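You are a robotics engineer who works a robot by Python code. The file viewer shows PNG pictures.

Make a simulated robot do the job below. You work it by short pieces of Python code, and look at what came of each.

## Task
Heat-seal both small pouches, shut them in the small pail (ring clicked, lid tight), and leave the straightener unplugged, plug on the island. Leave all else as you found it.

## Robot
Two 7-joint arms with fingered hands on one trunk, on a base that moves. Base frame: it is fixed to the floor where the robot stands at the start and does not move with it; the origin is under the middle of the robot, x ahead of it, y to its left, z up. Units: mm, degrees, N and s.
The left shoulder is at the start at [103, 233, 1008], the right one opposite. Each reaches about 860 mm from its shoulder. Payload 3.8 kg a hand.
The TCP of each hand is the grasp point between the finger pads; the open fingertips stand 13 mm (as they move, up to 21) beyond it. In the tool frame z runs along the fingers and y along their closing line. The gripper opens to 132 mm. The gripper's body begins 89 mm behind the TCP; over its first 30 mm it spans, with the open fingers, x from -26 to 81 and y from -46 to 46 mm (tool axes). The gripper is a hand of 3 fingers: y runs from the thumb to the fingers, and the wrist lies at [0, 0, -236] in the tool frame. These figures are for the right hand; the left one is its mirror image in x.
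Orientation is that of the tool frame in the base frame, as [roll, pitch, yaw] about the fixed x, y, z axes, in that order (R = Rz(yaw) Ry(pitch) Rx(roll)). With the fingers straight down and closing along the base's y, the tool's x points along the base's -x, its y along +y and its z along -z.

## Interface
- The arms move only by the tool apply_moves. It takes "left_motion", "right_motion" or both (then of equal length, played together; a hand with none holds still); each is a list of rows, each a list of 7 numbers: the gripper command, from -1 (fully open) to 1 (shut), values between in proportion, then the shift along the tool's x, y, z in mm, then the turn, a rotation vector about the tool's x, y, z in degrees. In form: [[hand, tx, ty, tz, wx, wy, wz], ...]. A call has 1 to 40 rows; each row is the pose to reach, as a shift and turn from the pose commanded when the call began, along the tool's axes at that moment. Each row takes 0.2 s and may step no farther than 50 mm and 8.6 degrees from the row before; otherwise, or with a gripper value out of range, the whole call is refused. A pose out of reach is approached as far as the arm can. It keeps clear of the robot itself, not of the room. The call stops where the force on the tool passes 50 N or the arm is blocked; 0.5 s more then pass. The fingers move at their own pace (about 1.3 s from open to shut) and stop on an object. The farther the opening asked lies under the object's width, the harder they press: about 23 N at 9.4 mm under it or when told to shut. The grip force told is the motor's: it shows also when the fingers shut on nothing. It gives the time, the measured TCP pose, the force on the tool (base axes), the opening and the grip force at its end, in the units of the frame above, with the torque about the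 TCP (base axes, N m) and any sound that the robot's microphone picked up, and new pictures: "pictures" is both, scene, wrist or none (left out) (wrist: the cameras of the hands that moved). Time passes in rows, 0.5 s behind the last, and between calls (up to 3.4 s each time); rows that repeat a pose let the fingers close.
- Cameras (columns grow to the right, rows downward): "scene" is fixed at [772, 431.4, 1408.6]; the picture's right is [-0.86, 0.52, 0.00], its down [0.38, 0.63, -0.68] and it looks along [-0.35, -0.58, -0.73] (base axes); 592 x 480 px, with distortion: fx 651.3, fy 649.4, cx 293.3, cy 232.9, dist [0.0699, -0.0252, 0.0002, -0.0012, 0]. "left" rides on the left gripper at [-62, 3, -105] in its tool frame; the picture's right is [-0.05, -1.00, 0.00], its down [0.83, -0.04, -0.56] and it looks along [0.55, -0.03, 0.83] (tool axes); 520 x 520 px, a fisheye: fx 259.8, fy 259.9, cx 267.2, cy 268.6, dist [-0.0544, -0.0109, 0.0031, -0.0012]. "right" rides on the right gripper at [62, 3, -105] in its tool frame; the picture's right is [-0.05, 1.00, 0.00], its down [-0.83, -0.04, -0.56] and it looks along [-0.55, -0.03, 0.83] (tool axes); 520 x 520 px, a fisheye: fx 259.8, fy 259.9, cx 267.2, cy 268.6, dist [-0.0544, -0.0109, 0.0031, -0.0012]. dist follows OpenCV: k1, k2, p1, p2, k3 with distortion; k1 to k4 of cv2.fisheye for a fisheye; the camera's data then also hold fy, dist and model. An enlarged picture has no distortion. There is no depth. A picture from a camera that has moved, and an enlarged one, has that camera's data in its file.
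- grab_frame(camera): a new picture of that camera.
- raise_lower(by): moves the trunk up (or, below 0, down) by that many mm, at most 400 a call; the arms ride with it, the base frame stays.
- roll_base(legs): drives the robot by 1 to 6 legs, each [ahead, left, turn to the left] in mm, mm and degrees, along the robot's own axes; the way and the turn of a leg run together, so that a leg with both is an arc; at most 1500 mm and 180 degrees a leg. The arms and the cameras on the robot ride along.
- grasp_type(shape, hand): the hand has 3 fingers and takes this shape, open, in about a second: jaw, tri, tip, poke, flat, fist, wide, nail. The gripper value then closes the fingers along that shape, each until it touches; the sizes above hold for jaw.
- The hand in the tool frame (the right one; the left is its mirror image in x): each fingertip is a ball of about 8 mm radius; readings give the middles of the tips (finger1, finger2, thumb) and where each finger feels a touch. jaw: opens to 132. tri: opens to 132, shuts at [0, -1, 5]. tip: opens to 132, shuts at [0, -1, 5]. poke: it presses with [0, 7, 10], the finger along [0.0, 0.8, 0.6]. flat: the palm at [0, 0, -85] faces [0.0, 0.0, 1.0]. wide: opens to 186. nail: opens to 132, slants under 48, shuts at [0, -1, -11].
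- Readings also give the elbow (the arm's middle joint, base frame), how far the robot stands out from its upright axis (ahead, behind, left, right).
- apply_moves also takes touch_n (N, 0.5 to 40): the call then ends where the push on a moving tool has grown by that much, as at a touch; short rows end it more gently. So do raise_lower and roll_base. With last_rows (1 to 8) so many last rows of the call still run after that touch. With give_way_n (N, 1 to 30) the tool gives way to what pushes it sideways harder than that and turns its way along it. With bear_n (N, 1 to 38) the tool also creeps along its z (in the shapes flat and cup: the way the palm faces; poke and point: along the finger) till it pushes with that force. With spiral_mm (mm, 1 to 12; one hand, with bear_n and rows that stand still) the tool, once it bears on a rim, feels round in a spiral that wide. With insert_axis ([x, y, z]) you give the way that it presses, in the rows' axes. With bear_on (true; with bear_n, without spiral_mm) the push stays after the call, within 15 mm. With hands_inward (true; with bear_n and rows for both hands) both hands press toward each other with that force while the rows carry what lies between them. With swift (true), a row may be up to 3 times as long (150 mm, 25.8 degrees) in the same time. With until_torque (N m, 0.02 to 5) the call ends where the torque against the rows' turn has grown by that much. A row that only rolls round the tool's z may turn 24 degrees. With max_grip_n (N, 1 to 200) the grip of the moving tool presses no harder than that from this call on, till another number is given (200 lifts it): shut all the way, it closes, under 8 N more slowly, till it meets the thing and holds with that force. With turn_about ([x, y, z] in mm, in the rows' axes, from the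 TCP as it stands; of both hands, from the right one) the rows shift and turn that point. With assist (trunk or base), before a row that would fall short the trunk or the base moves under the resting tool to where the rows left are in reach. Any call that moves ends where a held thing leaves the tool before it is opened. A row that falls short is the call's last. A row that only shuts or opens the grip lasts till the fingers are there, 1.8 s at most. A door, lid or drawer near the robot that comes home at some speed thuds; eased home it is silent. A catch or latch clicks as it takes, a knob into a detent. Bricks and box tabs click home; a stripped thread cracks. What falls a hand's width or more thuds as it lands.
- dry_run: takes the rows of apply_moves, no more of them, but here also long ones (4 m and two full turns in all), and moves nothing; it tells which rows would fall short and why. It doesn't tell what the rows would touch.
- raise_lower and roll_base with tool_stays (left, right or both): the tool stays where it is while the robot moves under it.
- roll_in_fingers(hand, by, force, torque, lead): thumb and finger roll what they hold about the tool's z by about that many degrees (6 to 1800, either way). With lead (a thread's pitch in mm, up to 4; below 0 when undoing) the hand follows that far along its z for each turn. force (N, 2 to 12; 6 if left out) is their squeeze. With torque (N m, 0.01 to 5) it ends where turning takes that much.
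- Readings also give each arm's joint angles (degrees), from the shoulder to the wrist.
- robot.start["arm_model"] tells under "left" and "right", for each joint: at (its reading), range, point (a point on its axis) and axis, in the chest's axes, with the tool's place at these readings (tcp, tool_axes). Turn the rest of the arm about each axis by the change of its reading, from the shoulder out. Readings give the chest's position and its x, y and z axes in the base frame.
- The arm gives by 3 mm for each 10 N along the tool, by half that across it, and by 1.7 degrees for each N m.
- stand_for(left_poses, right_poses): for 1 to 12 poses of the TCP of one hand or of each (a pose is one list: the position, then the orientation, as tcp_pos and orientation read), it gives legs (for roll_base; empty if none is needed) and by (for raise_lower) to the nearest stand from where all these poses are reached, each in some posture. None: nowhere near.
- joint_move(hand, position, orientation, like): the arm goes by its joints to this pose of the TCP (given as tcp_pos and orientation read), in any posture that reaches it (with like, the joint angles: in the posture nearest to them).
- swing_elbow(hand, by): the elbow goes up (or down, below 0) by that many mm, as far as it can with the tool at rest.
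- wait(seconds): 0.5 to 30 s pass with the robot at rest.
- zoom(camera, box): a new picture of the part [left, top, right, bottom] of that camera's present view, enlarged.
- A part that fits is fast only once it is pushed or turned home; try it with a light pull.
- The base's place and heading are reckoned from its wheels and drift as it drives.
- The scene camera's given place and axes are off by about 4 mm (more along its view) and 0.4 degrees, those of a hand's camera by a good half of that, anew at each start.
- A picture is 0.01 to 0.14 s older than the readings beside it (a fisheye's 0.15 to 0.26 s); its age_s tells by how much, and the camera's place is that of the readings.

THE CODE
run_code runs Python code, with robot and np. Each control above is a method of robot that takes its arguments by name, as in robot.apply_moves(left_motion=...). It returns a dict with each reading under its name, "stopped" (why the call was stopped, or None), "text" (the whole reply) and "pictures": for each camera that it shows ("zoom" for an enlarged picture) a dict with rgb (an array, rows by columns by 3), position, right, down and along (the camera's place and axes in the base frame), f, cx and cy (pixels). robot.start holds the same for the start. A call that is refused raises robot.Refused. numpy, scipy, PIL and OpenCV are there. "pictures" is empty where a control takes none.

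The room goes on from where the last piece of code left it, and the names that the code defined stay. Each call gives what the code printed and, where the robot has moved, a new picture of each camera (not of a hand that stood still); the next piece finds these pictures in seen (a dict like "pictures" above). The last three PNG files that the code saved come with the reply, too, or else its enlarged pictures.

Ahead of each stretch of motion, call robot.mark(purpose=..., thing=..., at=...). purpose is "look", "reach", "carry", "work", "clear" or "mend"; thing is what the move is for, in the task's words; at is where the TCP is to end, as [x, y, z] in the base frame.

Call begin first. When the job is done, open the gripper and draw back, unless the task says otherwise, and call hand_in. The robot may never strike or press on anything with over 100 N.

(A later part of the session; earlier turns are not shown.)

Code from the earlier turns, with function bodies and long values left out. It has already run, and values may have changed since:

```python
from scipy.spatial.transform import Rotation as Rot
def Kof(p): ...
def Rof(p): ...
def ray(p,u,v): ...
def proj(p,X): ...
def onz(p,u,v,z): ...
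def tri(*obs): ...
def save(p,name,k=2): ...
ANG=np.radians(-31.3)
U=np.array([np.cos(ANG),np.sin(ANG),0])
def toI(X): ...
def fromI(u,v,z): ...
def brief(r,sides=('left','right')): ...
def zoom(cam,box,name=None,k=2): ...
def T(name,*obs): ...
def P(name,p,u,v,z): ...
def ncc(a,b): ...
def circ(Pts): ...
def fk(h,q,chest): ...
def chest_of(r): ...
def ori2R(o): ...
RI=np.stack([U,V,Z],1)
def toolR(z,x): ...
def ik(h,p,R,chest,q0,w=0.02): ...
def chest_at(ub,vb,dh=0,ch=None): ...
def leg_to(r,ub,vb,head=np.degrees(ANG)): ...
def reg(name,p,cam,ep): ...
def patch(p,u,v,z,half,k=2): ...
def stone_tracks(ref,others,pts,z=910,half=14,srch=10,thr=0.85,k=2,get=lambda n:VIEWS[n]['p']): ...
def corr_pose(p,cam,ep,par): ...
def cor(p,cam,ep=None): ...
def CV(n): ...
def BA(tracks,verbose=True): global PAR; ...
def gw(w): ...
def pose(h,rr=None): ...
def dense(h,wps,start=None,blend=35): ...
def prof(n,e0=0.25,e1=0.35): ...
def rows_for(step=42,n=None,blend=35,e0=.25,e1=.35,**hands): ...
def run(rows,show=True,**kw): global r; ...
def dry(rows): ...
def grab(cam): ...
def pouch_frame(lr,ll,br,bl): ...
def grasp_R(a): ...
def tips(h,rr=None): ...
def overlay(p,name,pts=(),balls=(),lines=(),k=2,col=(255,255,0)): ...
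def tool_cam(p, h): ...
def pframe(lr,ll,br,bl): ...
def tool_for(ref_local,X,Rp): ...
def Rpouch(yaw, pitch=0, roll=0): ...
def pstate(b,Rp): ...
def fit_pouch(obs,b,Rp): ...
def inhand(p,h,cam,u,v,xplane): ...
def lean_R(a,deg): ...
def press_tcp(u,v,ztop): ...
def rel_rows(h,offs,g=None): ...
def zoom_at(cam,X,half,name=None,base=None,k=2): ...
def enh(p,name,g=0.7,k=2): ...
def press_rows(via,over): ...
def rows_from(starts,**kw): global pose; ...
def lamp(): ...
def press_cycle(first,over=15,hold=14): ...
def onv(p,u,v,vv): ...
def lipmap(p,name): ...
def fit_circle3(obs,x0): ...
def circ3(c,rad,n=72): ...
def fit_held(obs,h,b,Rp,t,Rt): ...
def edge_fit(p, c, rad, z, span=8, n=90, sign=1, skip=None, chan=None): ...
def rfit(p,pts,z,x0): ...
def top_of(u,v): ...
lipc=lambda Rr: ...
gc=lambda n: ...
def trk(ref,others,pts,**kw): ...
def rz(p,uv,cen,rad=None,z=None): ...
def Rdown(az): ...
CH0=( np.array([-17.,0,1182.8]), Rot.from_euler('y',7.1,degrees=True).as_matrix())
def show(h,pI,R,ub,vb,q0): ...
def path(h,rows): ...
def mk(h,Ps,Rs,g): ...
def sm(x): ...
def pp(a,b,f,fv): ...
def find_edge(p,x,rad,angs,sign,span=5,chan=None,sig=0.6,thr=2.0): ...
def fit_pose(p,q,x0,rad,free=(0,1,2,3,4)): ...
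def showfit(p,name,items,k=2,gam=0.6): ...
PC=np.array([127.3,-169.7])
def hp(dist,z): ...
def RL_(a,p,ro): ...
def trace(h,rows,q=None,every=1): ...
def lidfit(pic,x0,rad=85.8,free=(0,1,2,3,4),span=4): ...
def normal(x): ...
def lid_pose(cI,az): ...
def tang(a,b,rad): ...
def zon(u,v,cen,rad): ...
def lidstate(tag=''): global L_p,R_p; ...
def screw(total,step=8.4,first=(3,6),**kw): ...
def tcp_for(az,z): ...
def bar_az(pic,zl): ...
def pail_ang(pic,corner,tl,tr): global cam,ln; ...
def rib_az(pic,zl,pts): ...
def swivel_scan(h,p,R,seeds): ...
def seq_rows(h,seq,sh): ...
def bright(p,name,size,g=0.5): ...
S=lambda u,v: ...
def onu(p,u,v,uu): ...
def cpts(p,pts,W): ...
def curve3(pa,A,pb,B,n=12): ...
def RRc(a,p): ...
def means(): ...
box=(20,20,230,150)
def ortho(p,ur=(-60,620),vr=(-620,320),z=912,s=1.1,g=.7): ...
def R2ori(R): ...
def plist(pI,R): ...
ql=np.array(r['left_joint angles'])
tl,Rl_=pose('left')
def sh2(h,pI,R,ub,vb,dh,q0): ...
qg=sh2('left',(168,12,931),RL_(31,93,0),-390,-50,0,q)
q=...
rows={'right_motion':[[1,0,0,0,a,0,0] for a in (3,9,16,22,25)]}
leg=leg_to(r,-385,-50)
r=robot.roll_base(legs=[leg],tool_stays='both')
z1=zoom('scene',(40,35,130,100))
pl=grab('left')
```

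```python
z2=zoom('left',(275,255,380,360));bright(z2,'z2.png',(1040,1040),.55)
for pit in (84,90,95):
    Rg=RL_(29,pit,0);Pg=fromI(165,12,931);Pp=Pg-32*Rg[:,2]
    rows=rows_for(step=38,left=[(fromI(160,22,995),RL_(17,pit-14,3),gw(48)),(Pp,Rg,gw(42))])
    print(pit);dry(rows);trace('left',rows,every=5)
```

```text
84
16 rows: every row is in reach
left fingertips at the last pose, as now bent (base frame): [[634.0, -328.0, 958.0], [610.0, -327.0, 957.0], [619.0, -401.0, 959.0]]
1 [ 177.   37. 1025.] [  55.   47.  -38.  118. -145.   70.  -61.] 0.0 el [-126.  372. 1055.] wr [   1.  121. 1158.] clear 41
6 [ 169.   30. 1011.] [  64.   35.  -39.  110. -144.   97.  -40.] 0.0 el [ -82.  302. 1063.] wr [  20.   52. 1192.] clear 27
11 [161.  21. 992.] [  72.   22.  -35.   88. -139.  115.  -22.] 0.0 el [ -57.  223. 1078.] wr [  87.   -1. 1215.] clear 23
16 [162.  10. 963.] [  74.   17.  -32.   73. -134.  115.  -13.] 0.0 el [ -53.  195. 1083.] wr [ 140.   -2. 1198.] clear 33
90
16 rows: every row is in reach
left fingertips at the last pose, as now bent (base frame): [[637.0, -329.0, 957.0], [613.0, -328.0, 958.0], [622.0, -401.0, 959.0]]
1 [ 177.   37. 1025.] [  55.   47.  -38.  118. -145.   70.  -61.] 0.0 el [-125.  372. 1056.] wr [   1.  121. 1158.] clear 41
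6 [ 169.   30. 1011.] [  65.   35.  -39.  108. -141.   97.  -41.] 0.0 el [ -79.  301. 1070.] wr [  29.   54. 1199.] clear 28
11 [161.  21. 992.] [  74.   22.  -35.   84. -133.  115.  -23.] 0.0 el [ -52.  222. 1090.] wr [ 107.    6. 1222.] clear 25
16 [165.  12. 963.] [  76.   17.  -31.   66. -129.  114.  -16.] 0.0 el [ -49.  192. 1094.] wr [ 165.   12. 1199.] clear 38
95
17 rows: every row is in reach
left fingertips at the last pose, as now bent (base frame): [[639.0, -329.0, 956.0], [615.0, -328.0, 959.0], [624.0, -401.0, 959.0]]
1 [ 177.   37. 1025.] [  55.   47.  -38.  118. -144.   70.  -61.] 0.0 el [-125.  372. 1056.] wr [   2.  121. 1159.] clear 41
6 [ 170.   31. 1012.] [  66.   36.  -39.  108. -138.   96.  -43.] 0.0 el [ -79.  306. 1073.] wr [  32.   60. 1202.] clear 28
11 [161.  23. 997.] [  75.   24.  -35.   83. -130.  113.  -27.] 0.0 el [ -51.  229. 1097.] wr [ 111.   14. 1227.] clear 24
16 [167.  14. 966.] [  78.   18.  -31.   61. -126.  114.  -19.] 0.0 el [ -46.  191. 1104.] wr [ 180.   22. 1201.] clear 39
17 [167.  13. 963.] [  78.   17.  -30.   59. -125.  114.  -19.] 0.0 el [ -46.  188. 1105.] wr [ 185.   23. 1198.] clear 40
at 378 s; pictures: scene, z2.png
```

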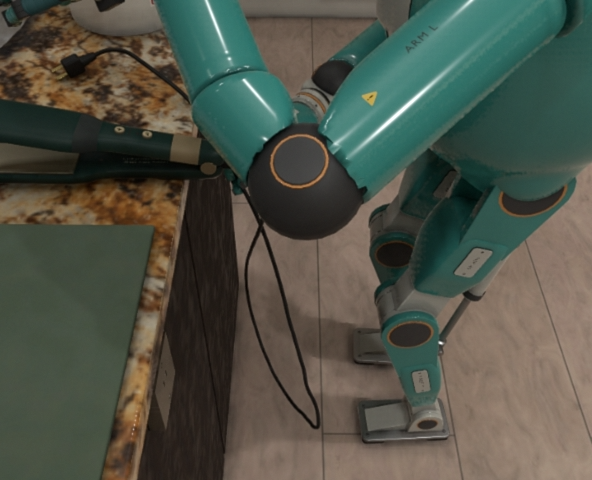

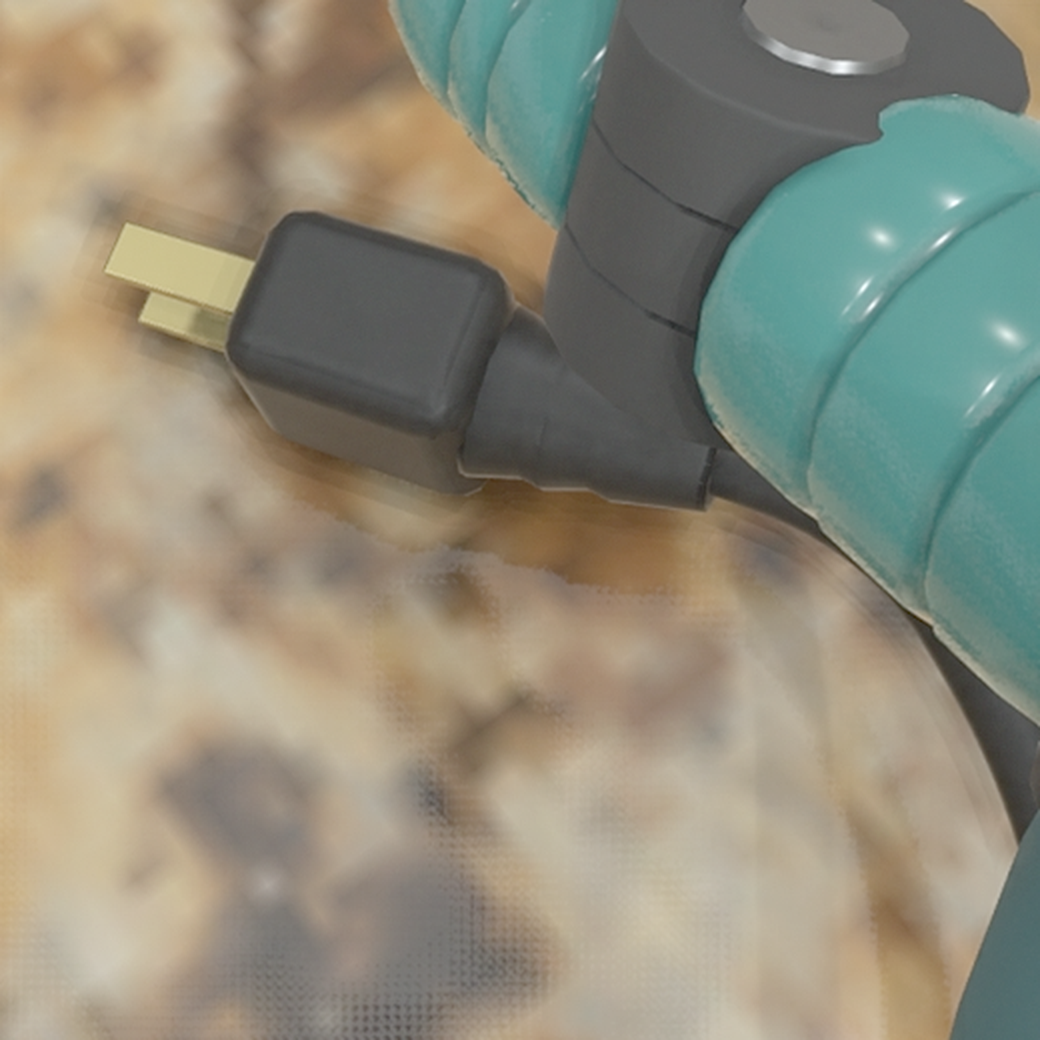

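```python
z1s=dict(z1);z1s['position']=np.array(z1['position'])-4.9*U
zc2=cor(z2,'l')
Xt=T('top',(z1s,390,385),(zc2,368,318));Xp=T('upper prong',(z1s,160,535),(zc2,116,248));Xq=T('lower prong',(z1s,220,634),(zc2,146,306));Xe=T('tail',(z1s,724,316),(zc2,712,475))
ax=(Xp+Xq)/2-Xe;L_=np.linalg.norm(ax);ax/=L_;axI=RI.T@ax;hd=np.degrees(np.arctan2(axI[1],axI[0]));tilt=np.degrees(np.arcsin(-axI[2]));print(L_,hd,tilt,np.round(RI.T@(Xp-Xq),1))
Xc=Xe+ax*((Xt-Xe)@ax);print('centre',toI(Xc),np.linalg.norm(Xt-Xc))
Rg=RL_(hd,94,0);Pg=Xc-5.5*ax-5*Rg[:,2];Pg[2]+=1.5;Pp=Pg-28*Rg[:,2];print(toI(Pg))
rows=rows_for(step=38,left=[(fromI(163,24,995),RL_(17,80,3),gw(48)),(Pp,Rg,gw(42))])
t_=dry(rows)
if 'every row' in t_:
    robot.mark(purpose='reach',thing='plug',at=[float(x) for x in Pg])
    run(rows);brief(r,['right']);print(r['right_fingertips'])
    z2=zoom('left',(190,160,350,320));bright(z2,'z2.png',(1040,1040),.55)
    z1=zoom('scene',(25,5,145,100));bright(z1,'z1.png',(1184,966),.55)
```

```text
top [172.4   8.5 927.2] [0.8, 0.8]
upper prong [194.8  22.2 918.6] [0.2, 0.2]
lower prong [191.8  22.  906.9] [0.3, 0.3]
tail [142.7  -7.  925.6] [0.6, 0.6]
59.760282859302265 29.84630231085374 12.366375703793416 [ 3.   0.2 11.7]
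centre [170.1   8.7 918.7] 8.809348159401502
[165.7   6.2 926.3]
17 rows: every row is in reach
left fingertips at the last pose, as now bent (base frame): [[635.0, -334.0, 947.0], [611.0, -333.0, 950.0], [621.0, -406.0, 950.0]]
t 381.4 stopped None
left I [167.7   6.9 955.1] pos [621.9, -370.1, 955.1] ori [179.9, -3.9, 178.7] F [0.0, -0.4, 0.6] T [-0.03, -0.02, -0.04] w 42.1 gf 0.1 
   q [85.1, 25.2, -53.2, 59.9, -103.9, 101.0, -11.8] elbow [ -35.9  211.6 1149.5]
base [120.8, -130.7, -31.3] chest [109.4, -122.0, 1181.8] trunk [-479.0, 2.0]
t 381.4 stopped None
right I [-51.  128.7 832.8] pos [498.3, -152.4, 832.8] ori [-96.2, -60.4, -59.6] F [-0.2, 0.3, -0.5] T [0.0, 0.03, -0.03] w 0.0 gf 7.9 
   q [10.2, 9.5, -53.9, 99.7, -4.9, -6.6, 131.4] elbow [-345.  -317.2  859.7]
base [120.8, -130.7, -31.3] chest [109.4, -122.0, 1181.8] trunk [-479.0, 2.0]
[[11.5, 6.4, 5.5], [-11.7, 6.5, 6.9], [0.0, -11.5, 4.6]]
at 381 s; pictures: scene, left, z2.png, z1.png
```

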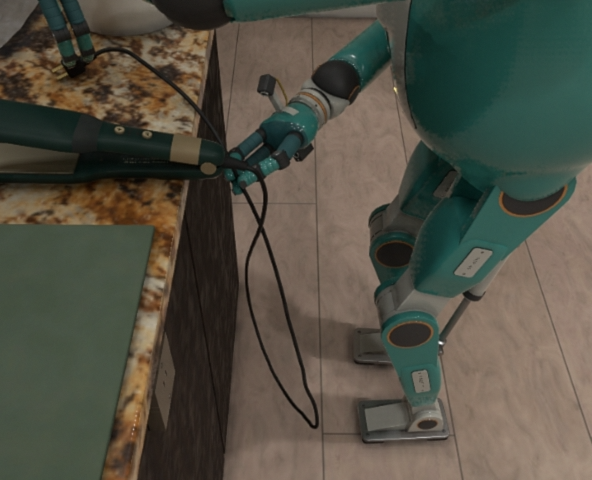

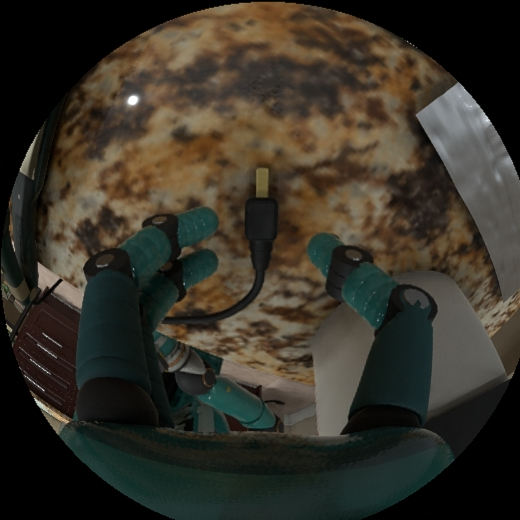

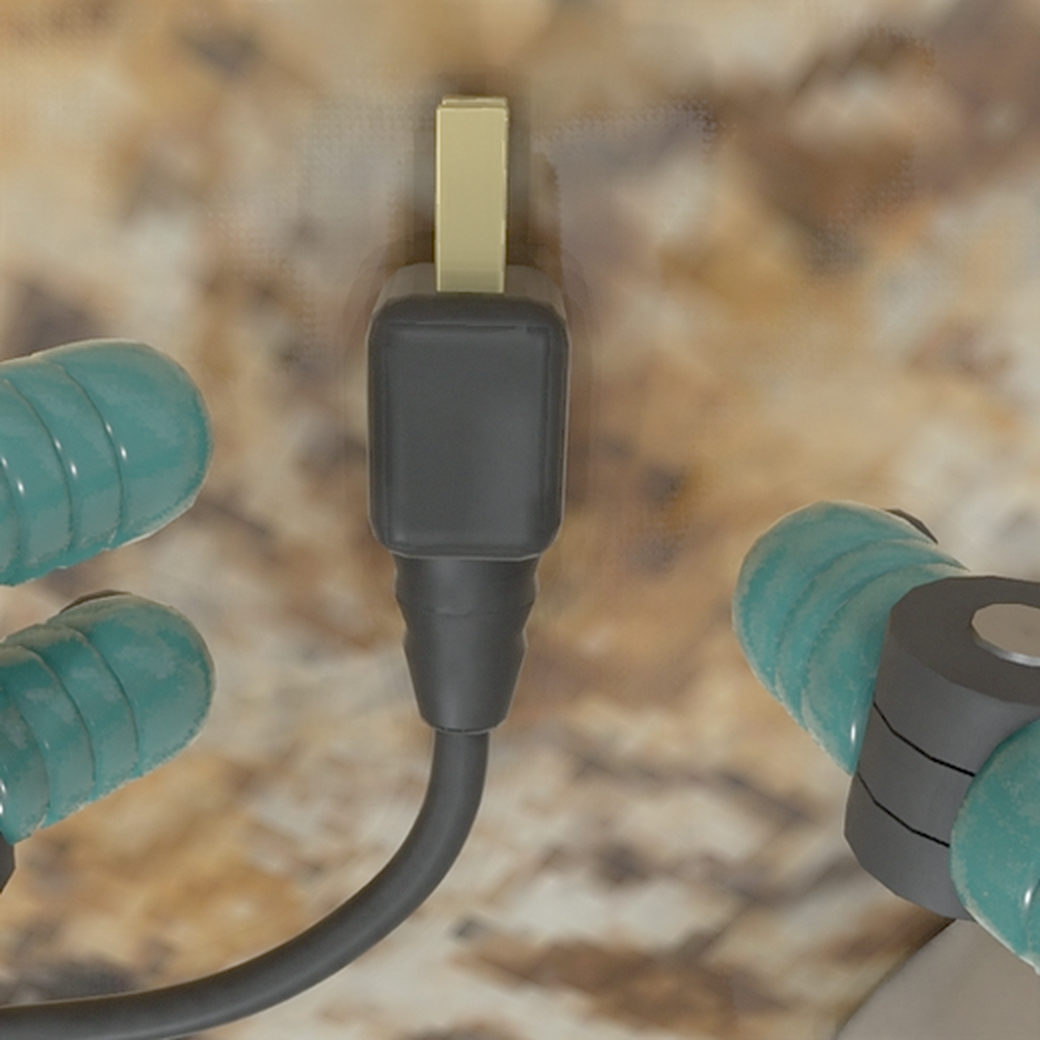

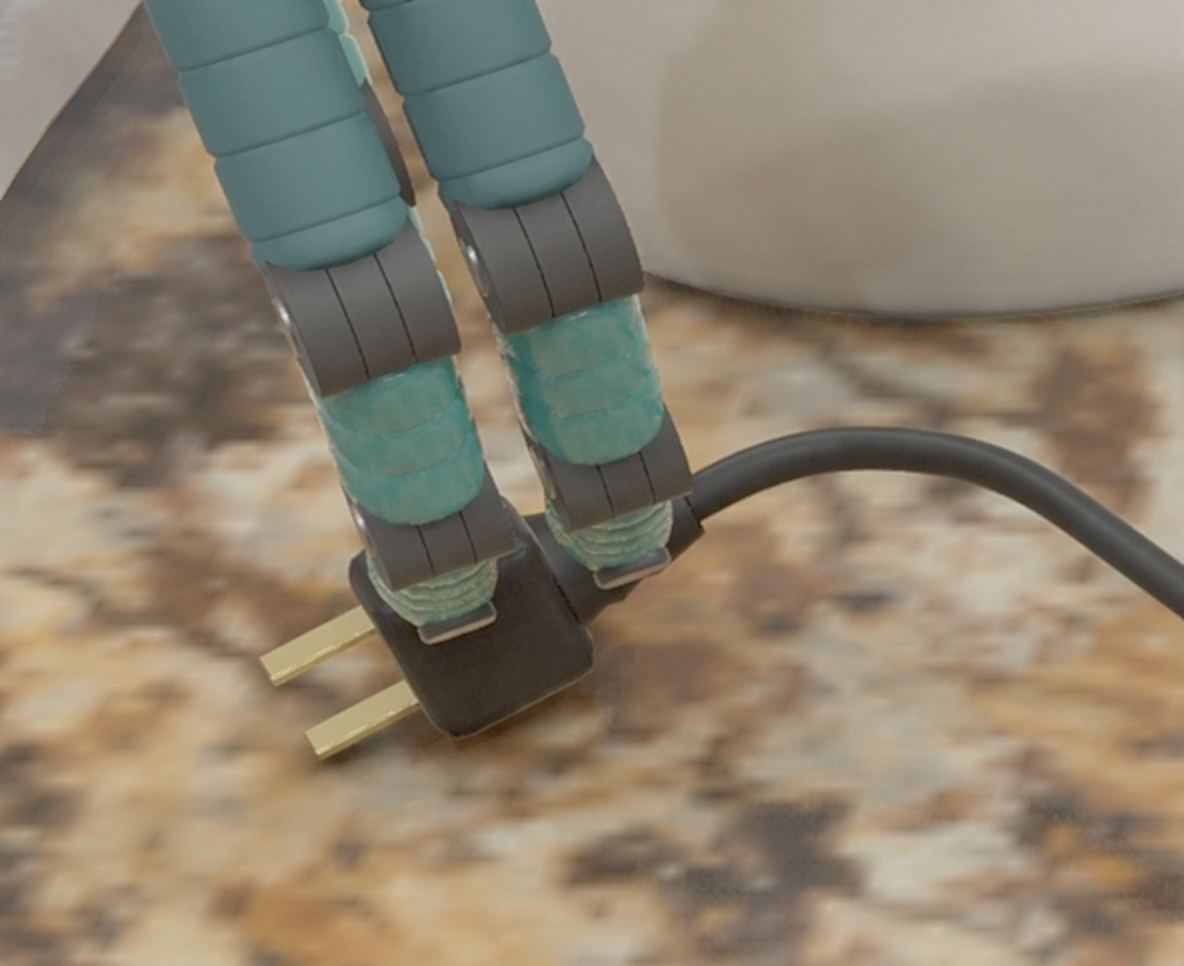

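```python
t,Rt=pose('left')
for nm,p in (('raw',z2),('cor',cor(z2,'l'))):
    a=onz(p,468/2,428/2,935.5);b=onz(p,472/2,106/2,925.2);c=onz(p,463/2,728/2,934.5)
    print(nm,'top',np.round((a-t)@Rt,1),'prong',np.round((b-t)@Rt,1),'tail',np.round((c-t)@Rt,1),np.linalg.norm(b-c), 'tips px',np.round(proj(p,tips('left'))*2).tolist())
    w=np.linalg.norm(onz(p,368/2,428/2,932.5)-onz(p,567/2,428/2,932.5));pw=np.linalg.norm(onz(p,437/2,120/2,925.2)-onz(p,509/2,120/2,925.2));print('width',w,'prong w',pw)
print(r['left_fingertips'])
```

```text
raw top [-10.    2.9  19. ] prong [-34.9   3.7  27.6] tail [24.   2.2 22.3] 59.13023889251137 tips px [[130.0, 464.0], [152.0, 714.0], [844.0, 633.0]]
width 17.853590822229926 prong w 6.0160632605003075
cor top [-8.6 -1.4 19.1] prong [-33.4  -0.7  27.7] tail [25.3 -2.2 22.4] 58.979558358680464 tips px [[71.0, 446.0], [99.0, 701.0], [796.0, 617.0]]
width 17.810609927358215 prong w 6.0027550191150985
[[-11.3, 29.5, 5.5], [12.2, 29.5, 5.0], [0.2, -29.1, 3.8]]
at 381 s; pictures: none, as the robot has not moved
```

```python
rows={'left_motion':[[gw(38),0,.6,9,0,0,0],[gw(34),0,1.2,19,0,0,0],[gw(30),0,1.3,24.5,0,0,0],[gw(24),0,1.3,25.5,0,0,0],[gw(16),0,1.3,25.5,0,0,0]]+[[1,0,1.3,25.5,0,0,0]]*3}
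run(rows,max_grip_n=14);print(r['left_fingertips'],r['right_fingertips'])
z2=zoom('left',(190,180,350,340));bright(z2,'z2.png',(780,780),.55)
z1=zoom('scene',(25,15,145,110));bright(z1,'z1.png',(888,725),.55)
```

```text
t 383.6 stopped None
left I [165.8   7.2 930. ] pos [620.5, -368.9, 930.0] ori [179.9, -3.9, 178.7] F [0.3, 0.1, 0.9] T [0.02, -0.01, 0.03] w 16.0 gf 9.9 
   q [82.8, 25.0, -54.3, 60.5, -104.9, 98.7, -11.8] elbow [ -39.5  216.9 1134. ]
base [120.8, -130.7, -31.3] chest [109.5, -121.9, 1181.8] trunk [-479.0, 2.0]
  > left_mean force: [0.17, 0.02, 0.42]
  > left_touch: [[-10.5, 10.2, 4.6], [8.8, 9.0, 4.4], [0.2, -7.2, 2.3]]
  > right_mean force: [0.03, 0.09, -0.63]
[[-11.7, 14.8, 5.5], [11.5, 13.9, 3.8], [0.1, -15.6, 2.6]] [[11.5, 6.4, 5.5], [-11.7, 6.5, 6.9], [0.0, -11.5, 4.6]]
at 384 s; pictures: scene, left, z2.png, z1.png
```

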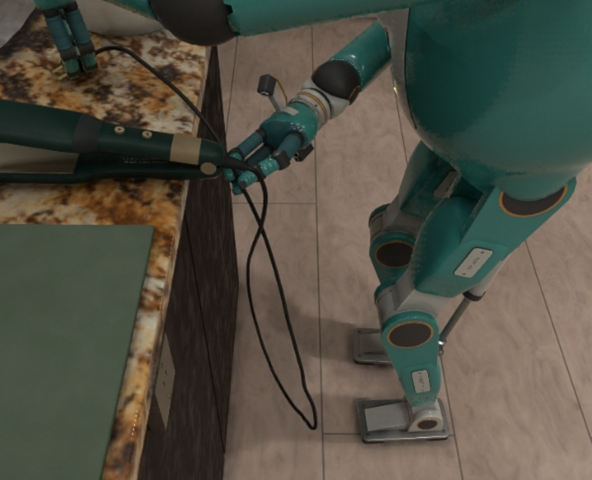

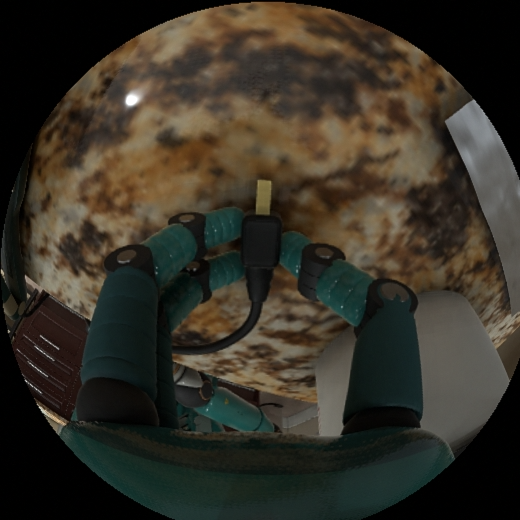

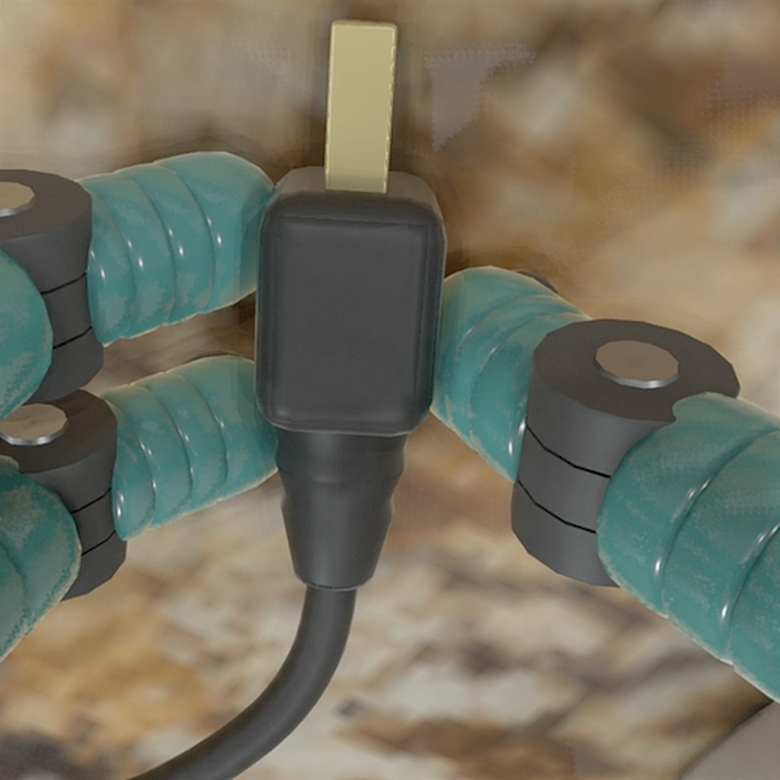

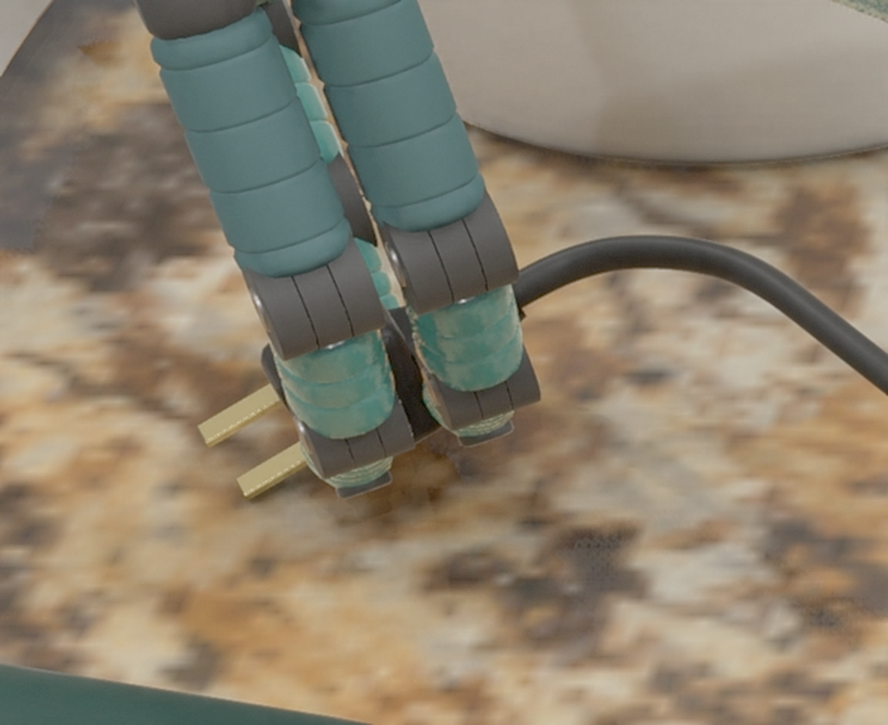

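```python
tr,Rr_=pose('right');tl,Rl_=pose('left')
def RRh(a,p,ro=0):
    a,p=np.radians([a,p]);d=np.array([np.cos(a),np.sin(a),0]);zz=np.array([0,0,1.])
    return toolR(d*np.cos(p)-zz*np.sin(p),(d*np.sin(p)+zz*np.cos(p)))@Rot.from_euler('z',ro,degrees=True).as_matrix()
Pcar=fromI(295,40,1072);Rcar=RL_(-12,52,0);Prt=fromI(-140,-340,880)
mv=rows_for(step=38,left=[(fromI(185,12,975),RL_(20,86,0),1),(Pcar,Rcar,1)],right=[(tr-70*Rr_[:,2],Rr_,gw(44)),(fromI(-115,-110,860),RRh(42,18,0),gw(50)),(Prt,RRh(12,32,-10),gw(60))])
pre={'left_motion':[[1,0,0,0,0,0,0]]*4,'right_motion':[[gw(w),0,0,0,0,0,0] for w in (20,36,44,44)]}
for x in mv['right_motion']: x[0]=min(x[0],gw(44))
rows={k:pre[k]+mv[k] for k in mv}
dry(rows);trace('left',rows,every=4);trace('right',rows,every=4)
off=np.array([680,90.])
for ub,vb,th in [(-385,-50,0),(-342,-225,4),(-300,-400,8),(-225,-530,16),(-150,-660,25),(15,-725,29),(175,-750,33)]:
    c,s=np.cos(np.radians(th)),np.sin(np.radians(th));M=np.array([[c,-s],[s,c]]);pp=np.array([ub,vb])+M@off
    d=pp-np.array([0,50]);d/=np.linalg.norm(d);w=PC-np.array([0,50])
    print(ub,vb,th,'plug',np.round(pp),'cord-pail',round(abs(w[0]*d[1]-w[1]*d[0])),'corner',round(np.hypot(min(ub,0),min(vb+400,0))),'right',np.round(np.array([ub,vb])+M@np.array([245,-290])))
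for pit in (72,78,84): sh2('left',(625,-328,930),RL_(36,pit,0),175,-750,33,np.array(r['left_joint angles']))
```

```text
21 rows: right hand would fall short: row 14, 15, 16, 17, 18, 19, 20, 21 (row 14: joint 4 at its end (1 is at the shoulder); short by 11.0 mm and 2.0 degrees; the last pose is in reach with the trunk moved by -400.0 mm; with assist the robot looks for a place from which the rows are in reach)
left fingertips at the last pose, as now bent (base frame): [[768.0, -405.0, 1074.0], [753.0, -392.0, 1060.0], [740.0, -419.0, 1068.0]]
right fingertips at the last pose, as now bent (base frame): [[190.0, -517.0, 887.0], [177.0, -517.0, 867.0], [187.0, -498.0, 875.0]]
1 [166.   7. 930.] [  83.   25.  -54.   60. -105.   99.  -12.] 0.0 el [ -40.  215. 1134.] wr [ 180.   15. 1165.] clear 35
5 [168.   8. 936.] [  84.   25.  -54.   61. -105.   99.  -13.] 0.0 el [ -39.  216. 1138.] wr [ 179.   13. 1172.] clear 36
9 [193.  14. 981.] [  88.   28.  -56.   65. -108.   98.  -21.] 0.0 el [ -36.  223. 1165.] wr [ 167.    9. 1215.] clear 41
13 [ 235.   25. 1019.] [  89.   33.  -56.   71. -114.   90.  -32.] 0.0 el [ -38.  246. 1181.] wr [ 156.   26. 1241.] clear 60
17 [ 275.   35. 1054.] [  89.   37.  -56.   75. -119.   81.  -43.] 0.0 el [ -43.  271. 1189.] wr [ 152.   53. 1255.] clear 82
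21 [ 295.   40. 1072.] [  88.   39.  -56.   75. -121.   75.  -49.] 0.0 el [ -46.  283. 1190.] wr [ 153.   70. 1258.] clear 94
1 [-51. 129. 833.] [ 10.   9. -54. 100.  -5.  -7. 131.] 0.0 el [-348. -316.  858.] wr [-183.  -66.  846.] clear 176
5 [-59. 117. 833.] [  8.  11. -54. 102.  -5.  -7. 131.] 0.0 el [-356. -328.  858.] wr [-191.  -78.  846.] clear 170
9 [-98.  12. 844.] [ -1.  28. -52. 123.  -8. -14. 128.] 0.0 el [-410. -420.  884.] wr [-241. -173.  880.] clear 114
13 [-118. -134.  862.] [-16.  46. -40. 142. -16. -26. 123.] 0.0 el [-476. -508.  959.] wr [-290. -274.  941.] clear 86
17 [-133. -271.  874.] [-44.  21.  -0. 144.  53. -31.  48.] 14.4 el [-625. -381.  981.] wr [-326. -348.  986.] clear 173
21 [-140. -340.  880.] [-50.  49.  -0. 144.   1. -16. 116.] 17.1 el [-602. -508. 1074.] wr [-336. -382. 1005.] clear 199
-385 -50 0 plug [295.  40.] cord-pail 215 corner 385 right [-140. -340.]
-342 -225 4 plug [330. -88.] cord-pail 154 corner 342 right [ -77. -497.]
-300 -400 8 plug [ 361. -216.] cord-pail 101 corner 300 right [ -17. -653.]
-225 -530 16 plug [ 404. -256.] cord-pail 98 corner 260 right [  90. -741.]
-150 -660 25 plug [ 428. -291.] cord-pail 93 corner 300 right [ 195. -819.]
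15 -725 29 plug [ 566. -317.] cord-pail 115 corner 325 right [ 370. -860.]
175 -750 33 plug [ 696. -304.] cord-pail 138 corner 350 right [ 538. -860.]
left [ 625 -328  930] base 175 -750 33 q [  80.   36.  -60.   75. -117.   84.  -34.] err 0.0 0.0 elbow [ 277. -297. 1138.]
left [ 625 -328  930] base 175 -750 33 q [  81.   33.  -59.   67. -113.   87.  -39.] err 0.0 0.0 elbow [ 291. -309. 1142.]
left [ 625 -328  930] base 175 -750 33 q [  83.   29.  -58.   57. -109.   90.  -45.] err 0.0 0.0 elbow [ 307. -325. 1148.]
at 384 s; pictures: scene
```

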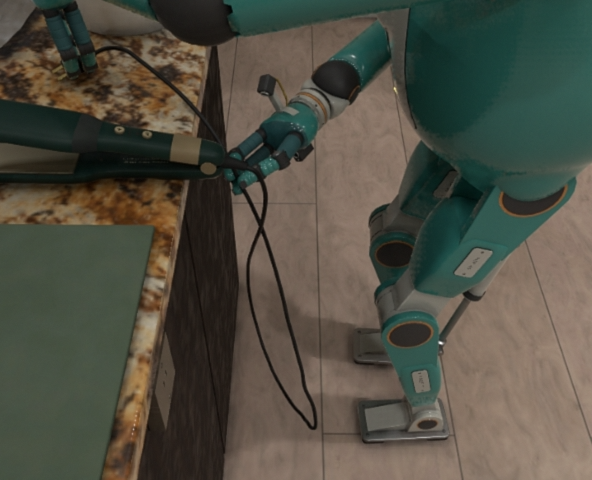

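```python
Pcar=fromI(345,40,1072);Rcar=RL_(-12,52,0);Prt=fromI(-135,-270,770)
mv=rows_for(step=38,left=[(fromI(190,12,980),RL_(20,86,0),1),(Pcar,Rcar,1)],right=[(tr-75*Rr_[:,2],Rr_,gw(44)),(fromI(-120,-90,810),RRh(45,12,10),gw(50)),(Prt,RRh(25,25,0),gw(60))])
for x in mv['right_motion']: x[0]=min(x[0],gw(44))
rows={k:pre[k]+mv[k] for k in mv}
t_=dry(rows);trace('right',rows,every=4);trace('left',rows,every=8)
if 'every row' in t_:
    robot.mark(purpose='mend',thing='plug (carry it farther back so the cord cannot drag it off)',at=[float(x) for x in Pcar])
    run(rows);print(r['left_fingertips'])
    bright(grab('left'),'l.png',(780,780),.7);save(grab('scene'),'s.png')
```

```text
19 rows: every row is in reach
left fingertips at the last pose, as now bent (base frame): [[811.0, -431.0, 1074.0], [796.0, -418.0, 1060.0], [782.0, -445.0, 1068.0]]
right fingertips at the last pose, as now bent (base frame): [[230.0, -459.0, 778.0], [221.0, -458.0, 756.0], [226.0, -439.0, 767.0]]
1 [-51. 129. 833.] [ 10.   9. -54. 100.  -5.  -7. 131.] 0.0 el [-348. -316.  858.] wr [-183.  -66.  846.] clear 176
5 [-59. 117. 833.] [  8.  11. -54. 102.  -5.  -7. 131.] 0.0 el [-356. -328.  858.] wr [-191.  -78.  846.] clear 170
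9 [-103.    9.  827.] [ -4.  27. -51. 118.  -8.  -7. 128.] 0.0 el [-423. -416.  884.] wr [-246. -176.  855.] clear 116
13 [-124. -132.  801.] [-22.  39. -37. 127. -15.  -6. 124.] 0.0 el [-510. -473.  945.] wr [-296. -280.  863.] clear 93
17 [-133. -245.  776.] [-34.  41. -23. 128. -16.  -6. 125.] 0.0 el [-562. -483.  990.] wr [-324. -347.  869.] clear 155
19 [-135. -270.  770.] [-36.  41. -20. 127. -16.  -6. 125.] 0.0 el [-570. -483.  997.] wr [-329. -360.  870.] clear 174
1 [166.   7. 930.] [  83.   25.  -54.   60. -105.   99.  -12.] 0.0 el [ -40.  215. 1134.] wr [ 180.   15. 1165.] clear 35
9 [210.  16. 992.] [  89.   27.  -56.   62. -109.   97.  -25.] 0.0 el [ -35.  217. 1174.] wr [ 176.   11. 1225.] clear 51
17 [ 333.   38. 1065.] [  92.   32.  -57.   57. -118.   72.  -56.] 0.0 el [ -36.  239. 1198.] wr [ 198.   63. 1257.] clear 124
19 [ 345.   40. 1072.] [  92.   33.  -56.   56. -118.   69.  -60.] 0.0 el [ -37.  240. 1199.] wr [ 203.   70. 1258.] clear 133
t 388.9 stopped None
left I [ 344.9   42.3 1070. ] pos [791.7, -431.9, 1070.0] ori [-179.9, 37.8, 136.7] F [-0.3, 0.0, 0.2] T [-0.04, 0.05, 0.08] w 15.4 gf 14.0 
   q [91.7, 32.3, -55.6, 55.7, -118.6, 69.3, -60.2] elbow [ -37.9  239.1 1194.5]
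right I [-132.9 -269.3  769.5] pos [221.6, -449.9, 769.5] ori [-179.7, -65.0, -6.2] F [-0.9, 0.5, -0.1] T [0.01, -0.02, 0.02] w 59.5 gf 0.0 
   q [-35.4, 42.3, -20.4, 127.3, -15.2, -6.3, 125.3] elbow [-566.2 -488.1  996.6]
base [120.8, -130.7, -31.3] chest [109.1, -121.7, 1182.1] trunk [-479.0, 2.0]
  > left_touch: [[-11.7, 9.0, 4.7], [8.4, 8.8, 4.8], [0.3, -9.5, 2.9]]
[[-11.7, 14.8, 5.5], [11.5, 13.9, 3.8], [0.1, -15.6, 2.6]]
at 389 s; pictures: scene, right, left, l.png, s.png
```

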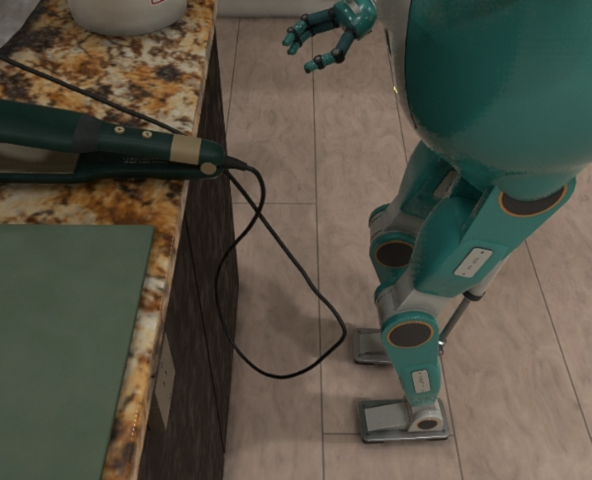

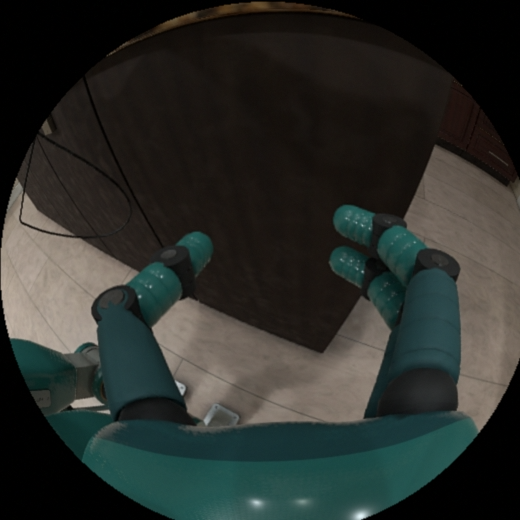

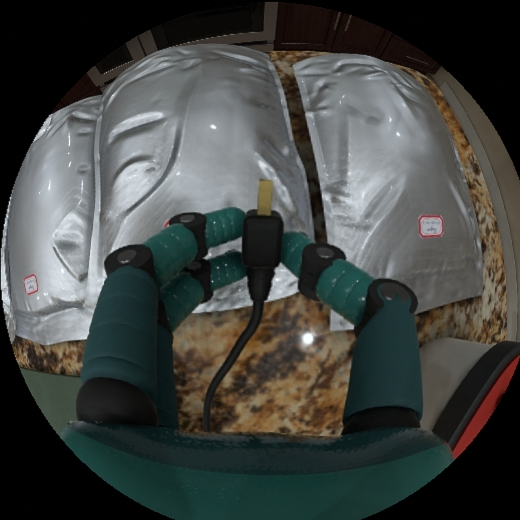

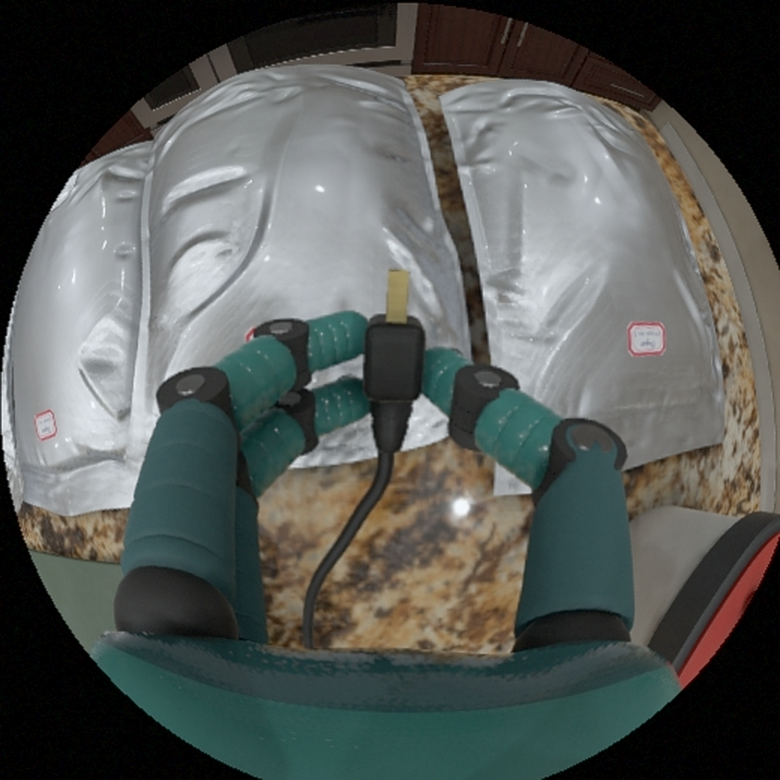

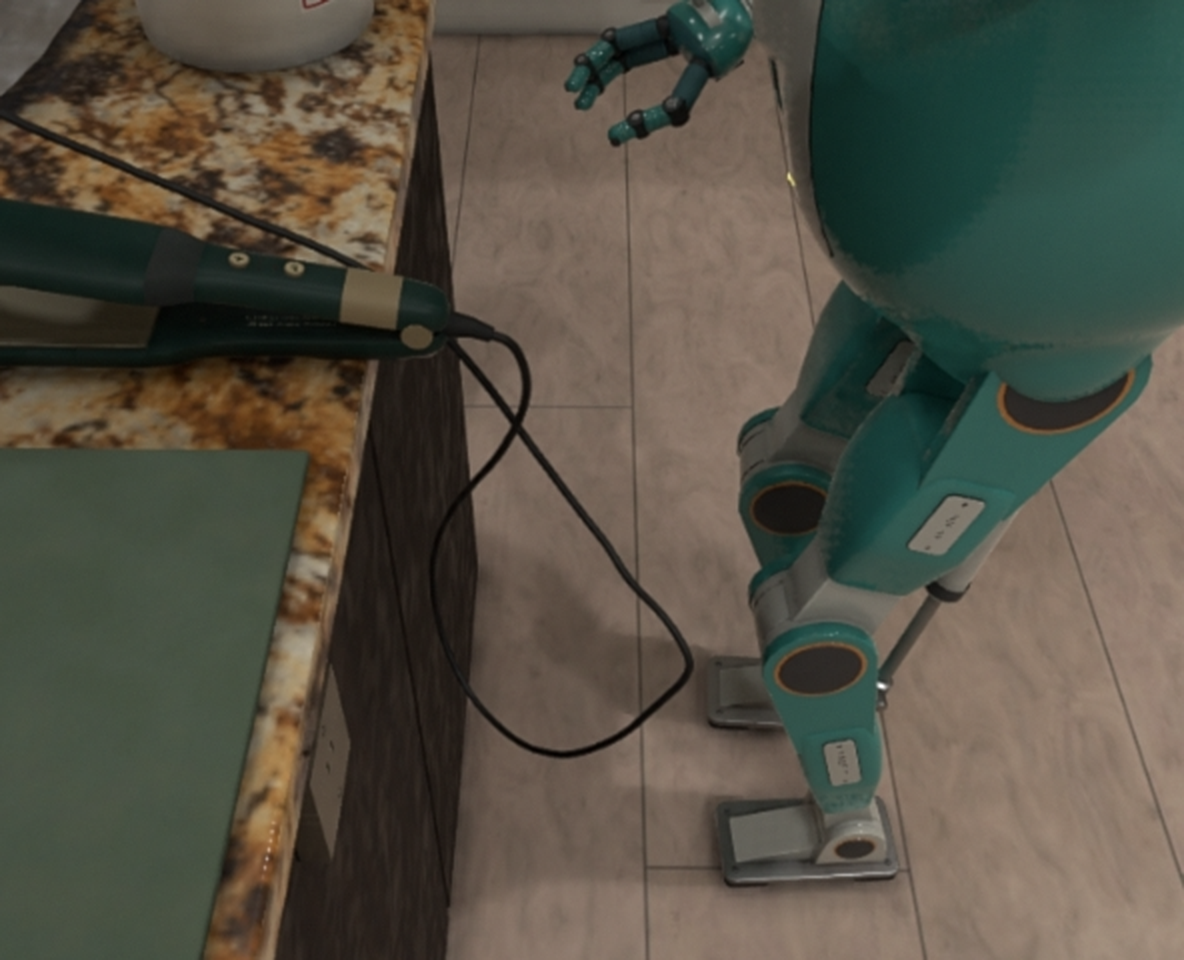

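```python
zr=zoom('right',(5,105,145,245));bright(zr,'zr.png',(1040,1040),.4)
ps=grab('scene')
```

```text
at 389 s; pictures: zr.png
```

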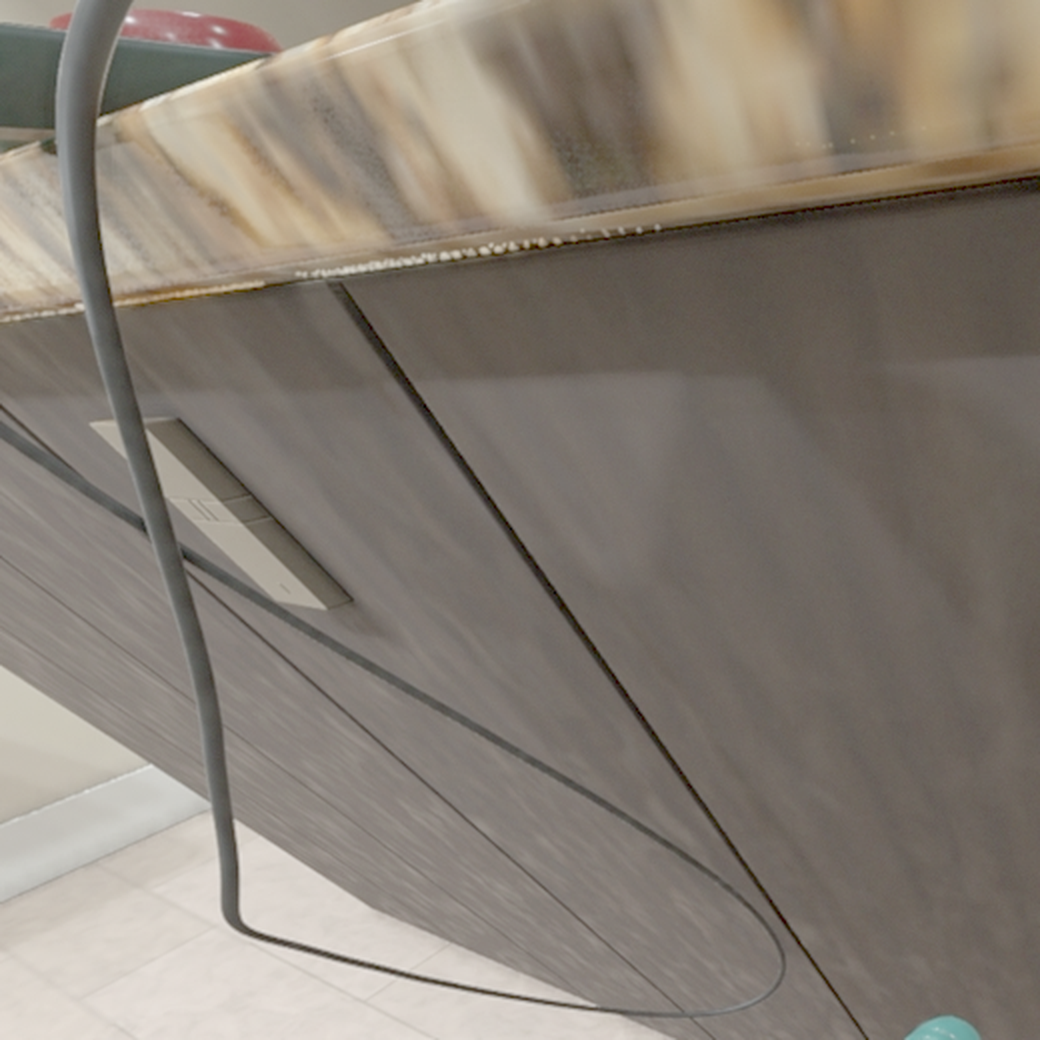

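```python
ps2=dict(ps);ps2['position']=np.array(ps['position'])-4.9*U
A=cpts(ps,[(420,310),(455,345),(500,400),(560,480),(620,565),(665,620),(690,662),(670,700),(620,737),(560,755),(500,733),(460,680),(436,610),(436,550),(462,500),(500,455),(522,410)],1184)
B=cpts(zr,[(100,0),(78,110),(92,270),(130,430),(170,580),(205,700),(225,830),(233,915),(270,938),(400,972),(550,1000),(690,1015),(760,1000),(783,960),(760,910),(680,848),(550,770),(400,683),(270,605),(140,520),(60,470),(0,428)],1040)
Ra=[ray(ps2,*x) for x in A[::4]];Rb=[ray(zr,*x) for x in B[::2]]
oa,ob=Ra[0][0],Rb[0][0];Da=np.array([x[1] for x in Ra]);Db=np.array([x[1] for x in Rb])
nn=np.cross(Da[:,None],Db[None]);E=np.abs(nn@(ob-oa))/np.linalg.norm(nn,axis=2)
Cst=np.full(E.shape,1e9);Cst[0]=E[0]**2;bk=np.zeros(E.shape,int)
for i in range(1,len(E)):
    for j in range(E.shape[1]):
        js=np.arange(max(0,j-7),j+1);c=Cst[i-1,js]+1.5*(j-js-2)**2;k=np.argmin(c);Cst[i,j]=c[k]+E[i,j]**2;bk[i,j]=js[k]
j=np.argmin(Cst[-1]);path=[]
for i in range(len(E)-1,-1,-1): path.append((i,j));j=bk[i,j]
Xs=[]
for i,j in path[::-1][::5]:
    tt=np.linalg.lstsq(np.stack([Da[i],-Db[j]],1),ob-oa,rcond=None)[0];Xs.append(oa+tt[0]*Da[i]);print(np.round(toI(Xs[-1])),round(E[i,j],1))
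print('len',np.linalg.norm(np.diff(Xs,axis=0),axis=1).sum())
```

```text
[-21. 156. 890.] 0.3
[-42. 164. 867.] 1.5
[-62. 174. 842.] 0.2
[-82. 186. 818.] 1.7
[-101.  197.  791.] 0.1
[-121.  211.  763.] 1.5
[-141.  227.  740.] 1.7
[-162.  244.  718.] 2.7
[-186.  259.  691.] 2.1
[-187.  284.  674.] 2.7
[-163.  282.  623.] 1.2
[-131.  270.  571.] 1.8
[-91. 241. 513.] 1.8
[-51. 204. 485.] 2.0
[-22. 167. 489.] 2.3
[ -4. 138. 516.] 1.1
[  4. 111. 551.] 2.5
[-14. 154. 668.] 8.9
[-45. 204. 775.] 0.4
[-70. 224. 834.] 5.6
len 1016.8240367812496
at 389 s; pictures: none, as the robot has not moved
```

```python
def legs_to(wps):
    cur=dict(r);out=[]
    for ub,vb,th in wps:
        hd=np.degrees(ANG)+th;out.append(leg_to(cur,ub,vb,hd));p=fromI(ub,vb,0);cur={'robot x, y, heading':[p[0],p[1],hd]}
    return out
lg=legs_to([(-345,-400,8),(-170,-670,25)]);print(np.round(lg,1))
robot.mark(purpose='mend',thing='plug (carry it farther back so the cord cannot drag it off)',at=[float(x) for x in fromI(625,-328,932)])
r=robot.roll_base(legs=lg);brief(r);print(r['left_fingertips'])
print([l for l in r['text'].splitlines() if any(k in l.lower() for k in ('short','sound','bump','heard','touch'))])
pl=grab('left');bright(pl,'l.png',(1040,1040),.7);save(grab('scene'),'s.png');bright(grab('right'),'r.png',(780,780),.6)
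```

```text
[[  15.3 -353.3    8. ]
 [  91.4 -309.7   17. ]]
t 395.9 stopped None
left I [ 457.9 -281.9 1069.8] pos [719.9, -767.6, 1069.8] ori [-179.8, 37.8, 162.3] F [-0.3, 0.3, -1.1] T [-0.02, -0.02, -0.01] w 14.9 gf 14.2 
   q [91.8, 32.2, -55.6, 55.6, -118.6, 69.2, -60.3] elbow [  29.6 -271.8 1195.5]
right I [ 161.9 -768.7  770.1] pos [214.0, -1029.8, 770.1] ori [-179.6, -64.9, 19.4] F [1.2, -0.1, 0.1] T [-0.01, 0.04, 0.02] w 59.3 gf 0.0 
   q [-35.4, 42.3, -20.4, 127.3, -15.2, -6.3, 125.2] elbow [ -136.2 -1153.4   998.7]
base [-17.0, -783.8, -5.5] chest [-30.6, -782.7, 1181.9] trunk [-479.0, 2.0]
[[-11.7, 14.8, 5.5], [11.5, 13.9, 3.8], [0.1, -15.6, 2.6]]
['left_touch: [[-10.5, 9.0, 4.6], [9.0, 9.5, 3.6], [-0.2, -8.8, 4.4]]']
at 396 s; pictures: scene, right, left, l.png, s.png, r.png
```

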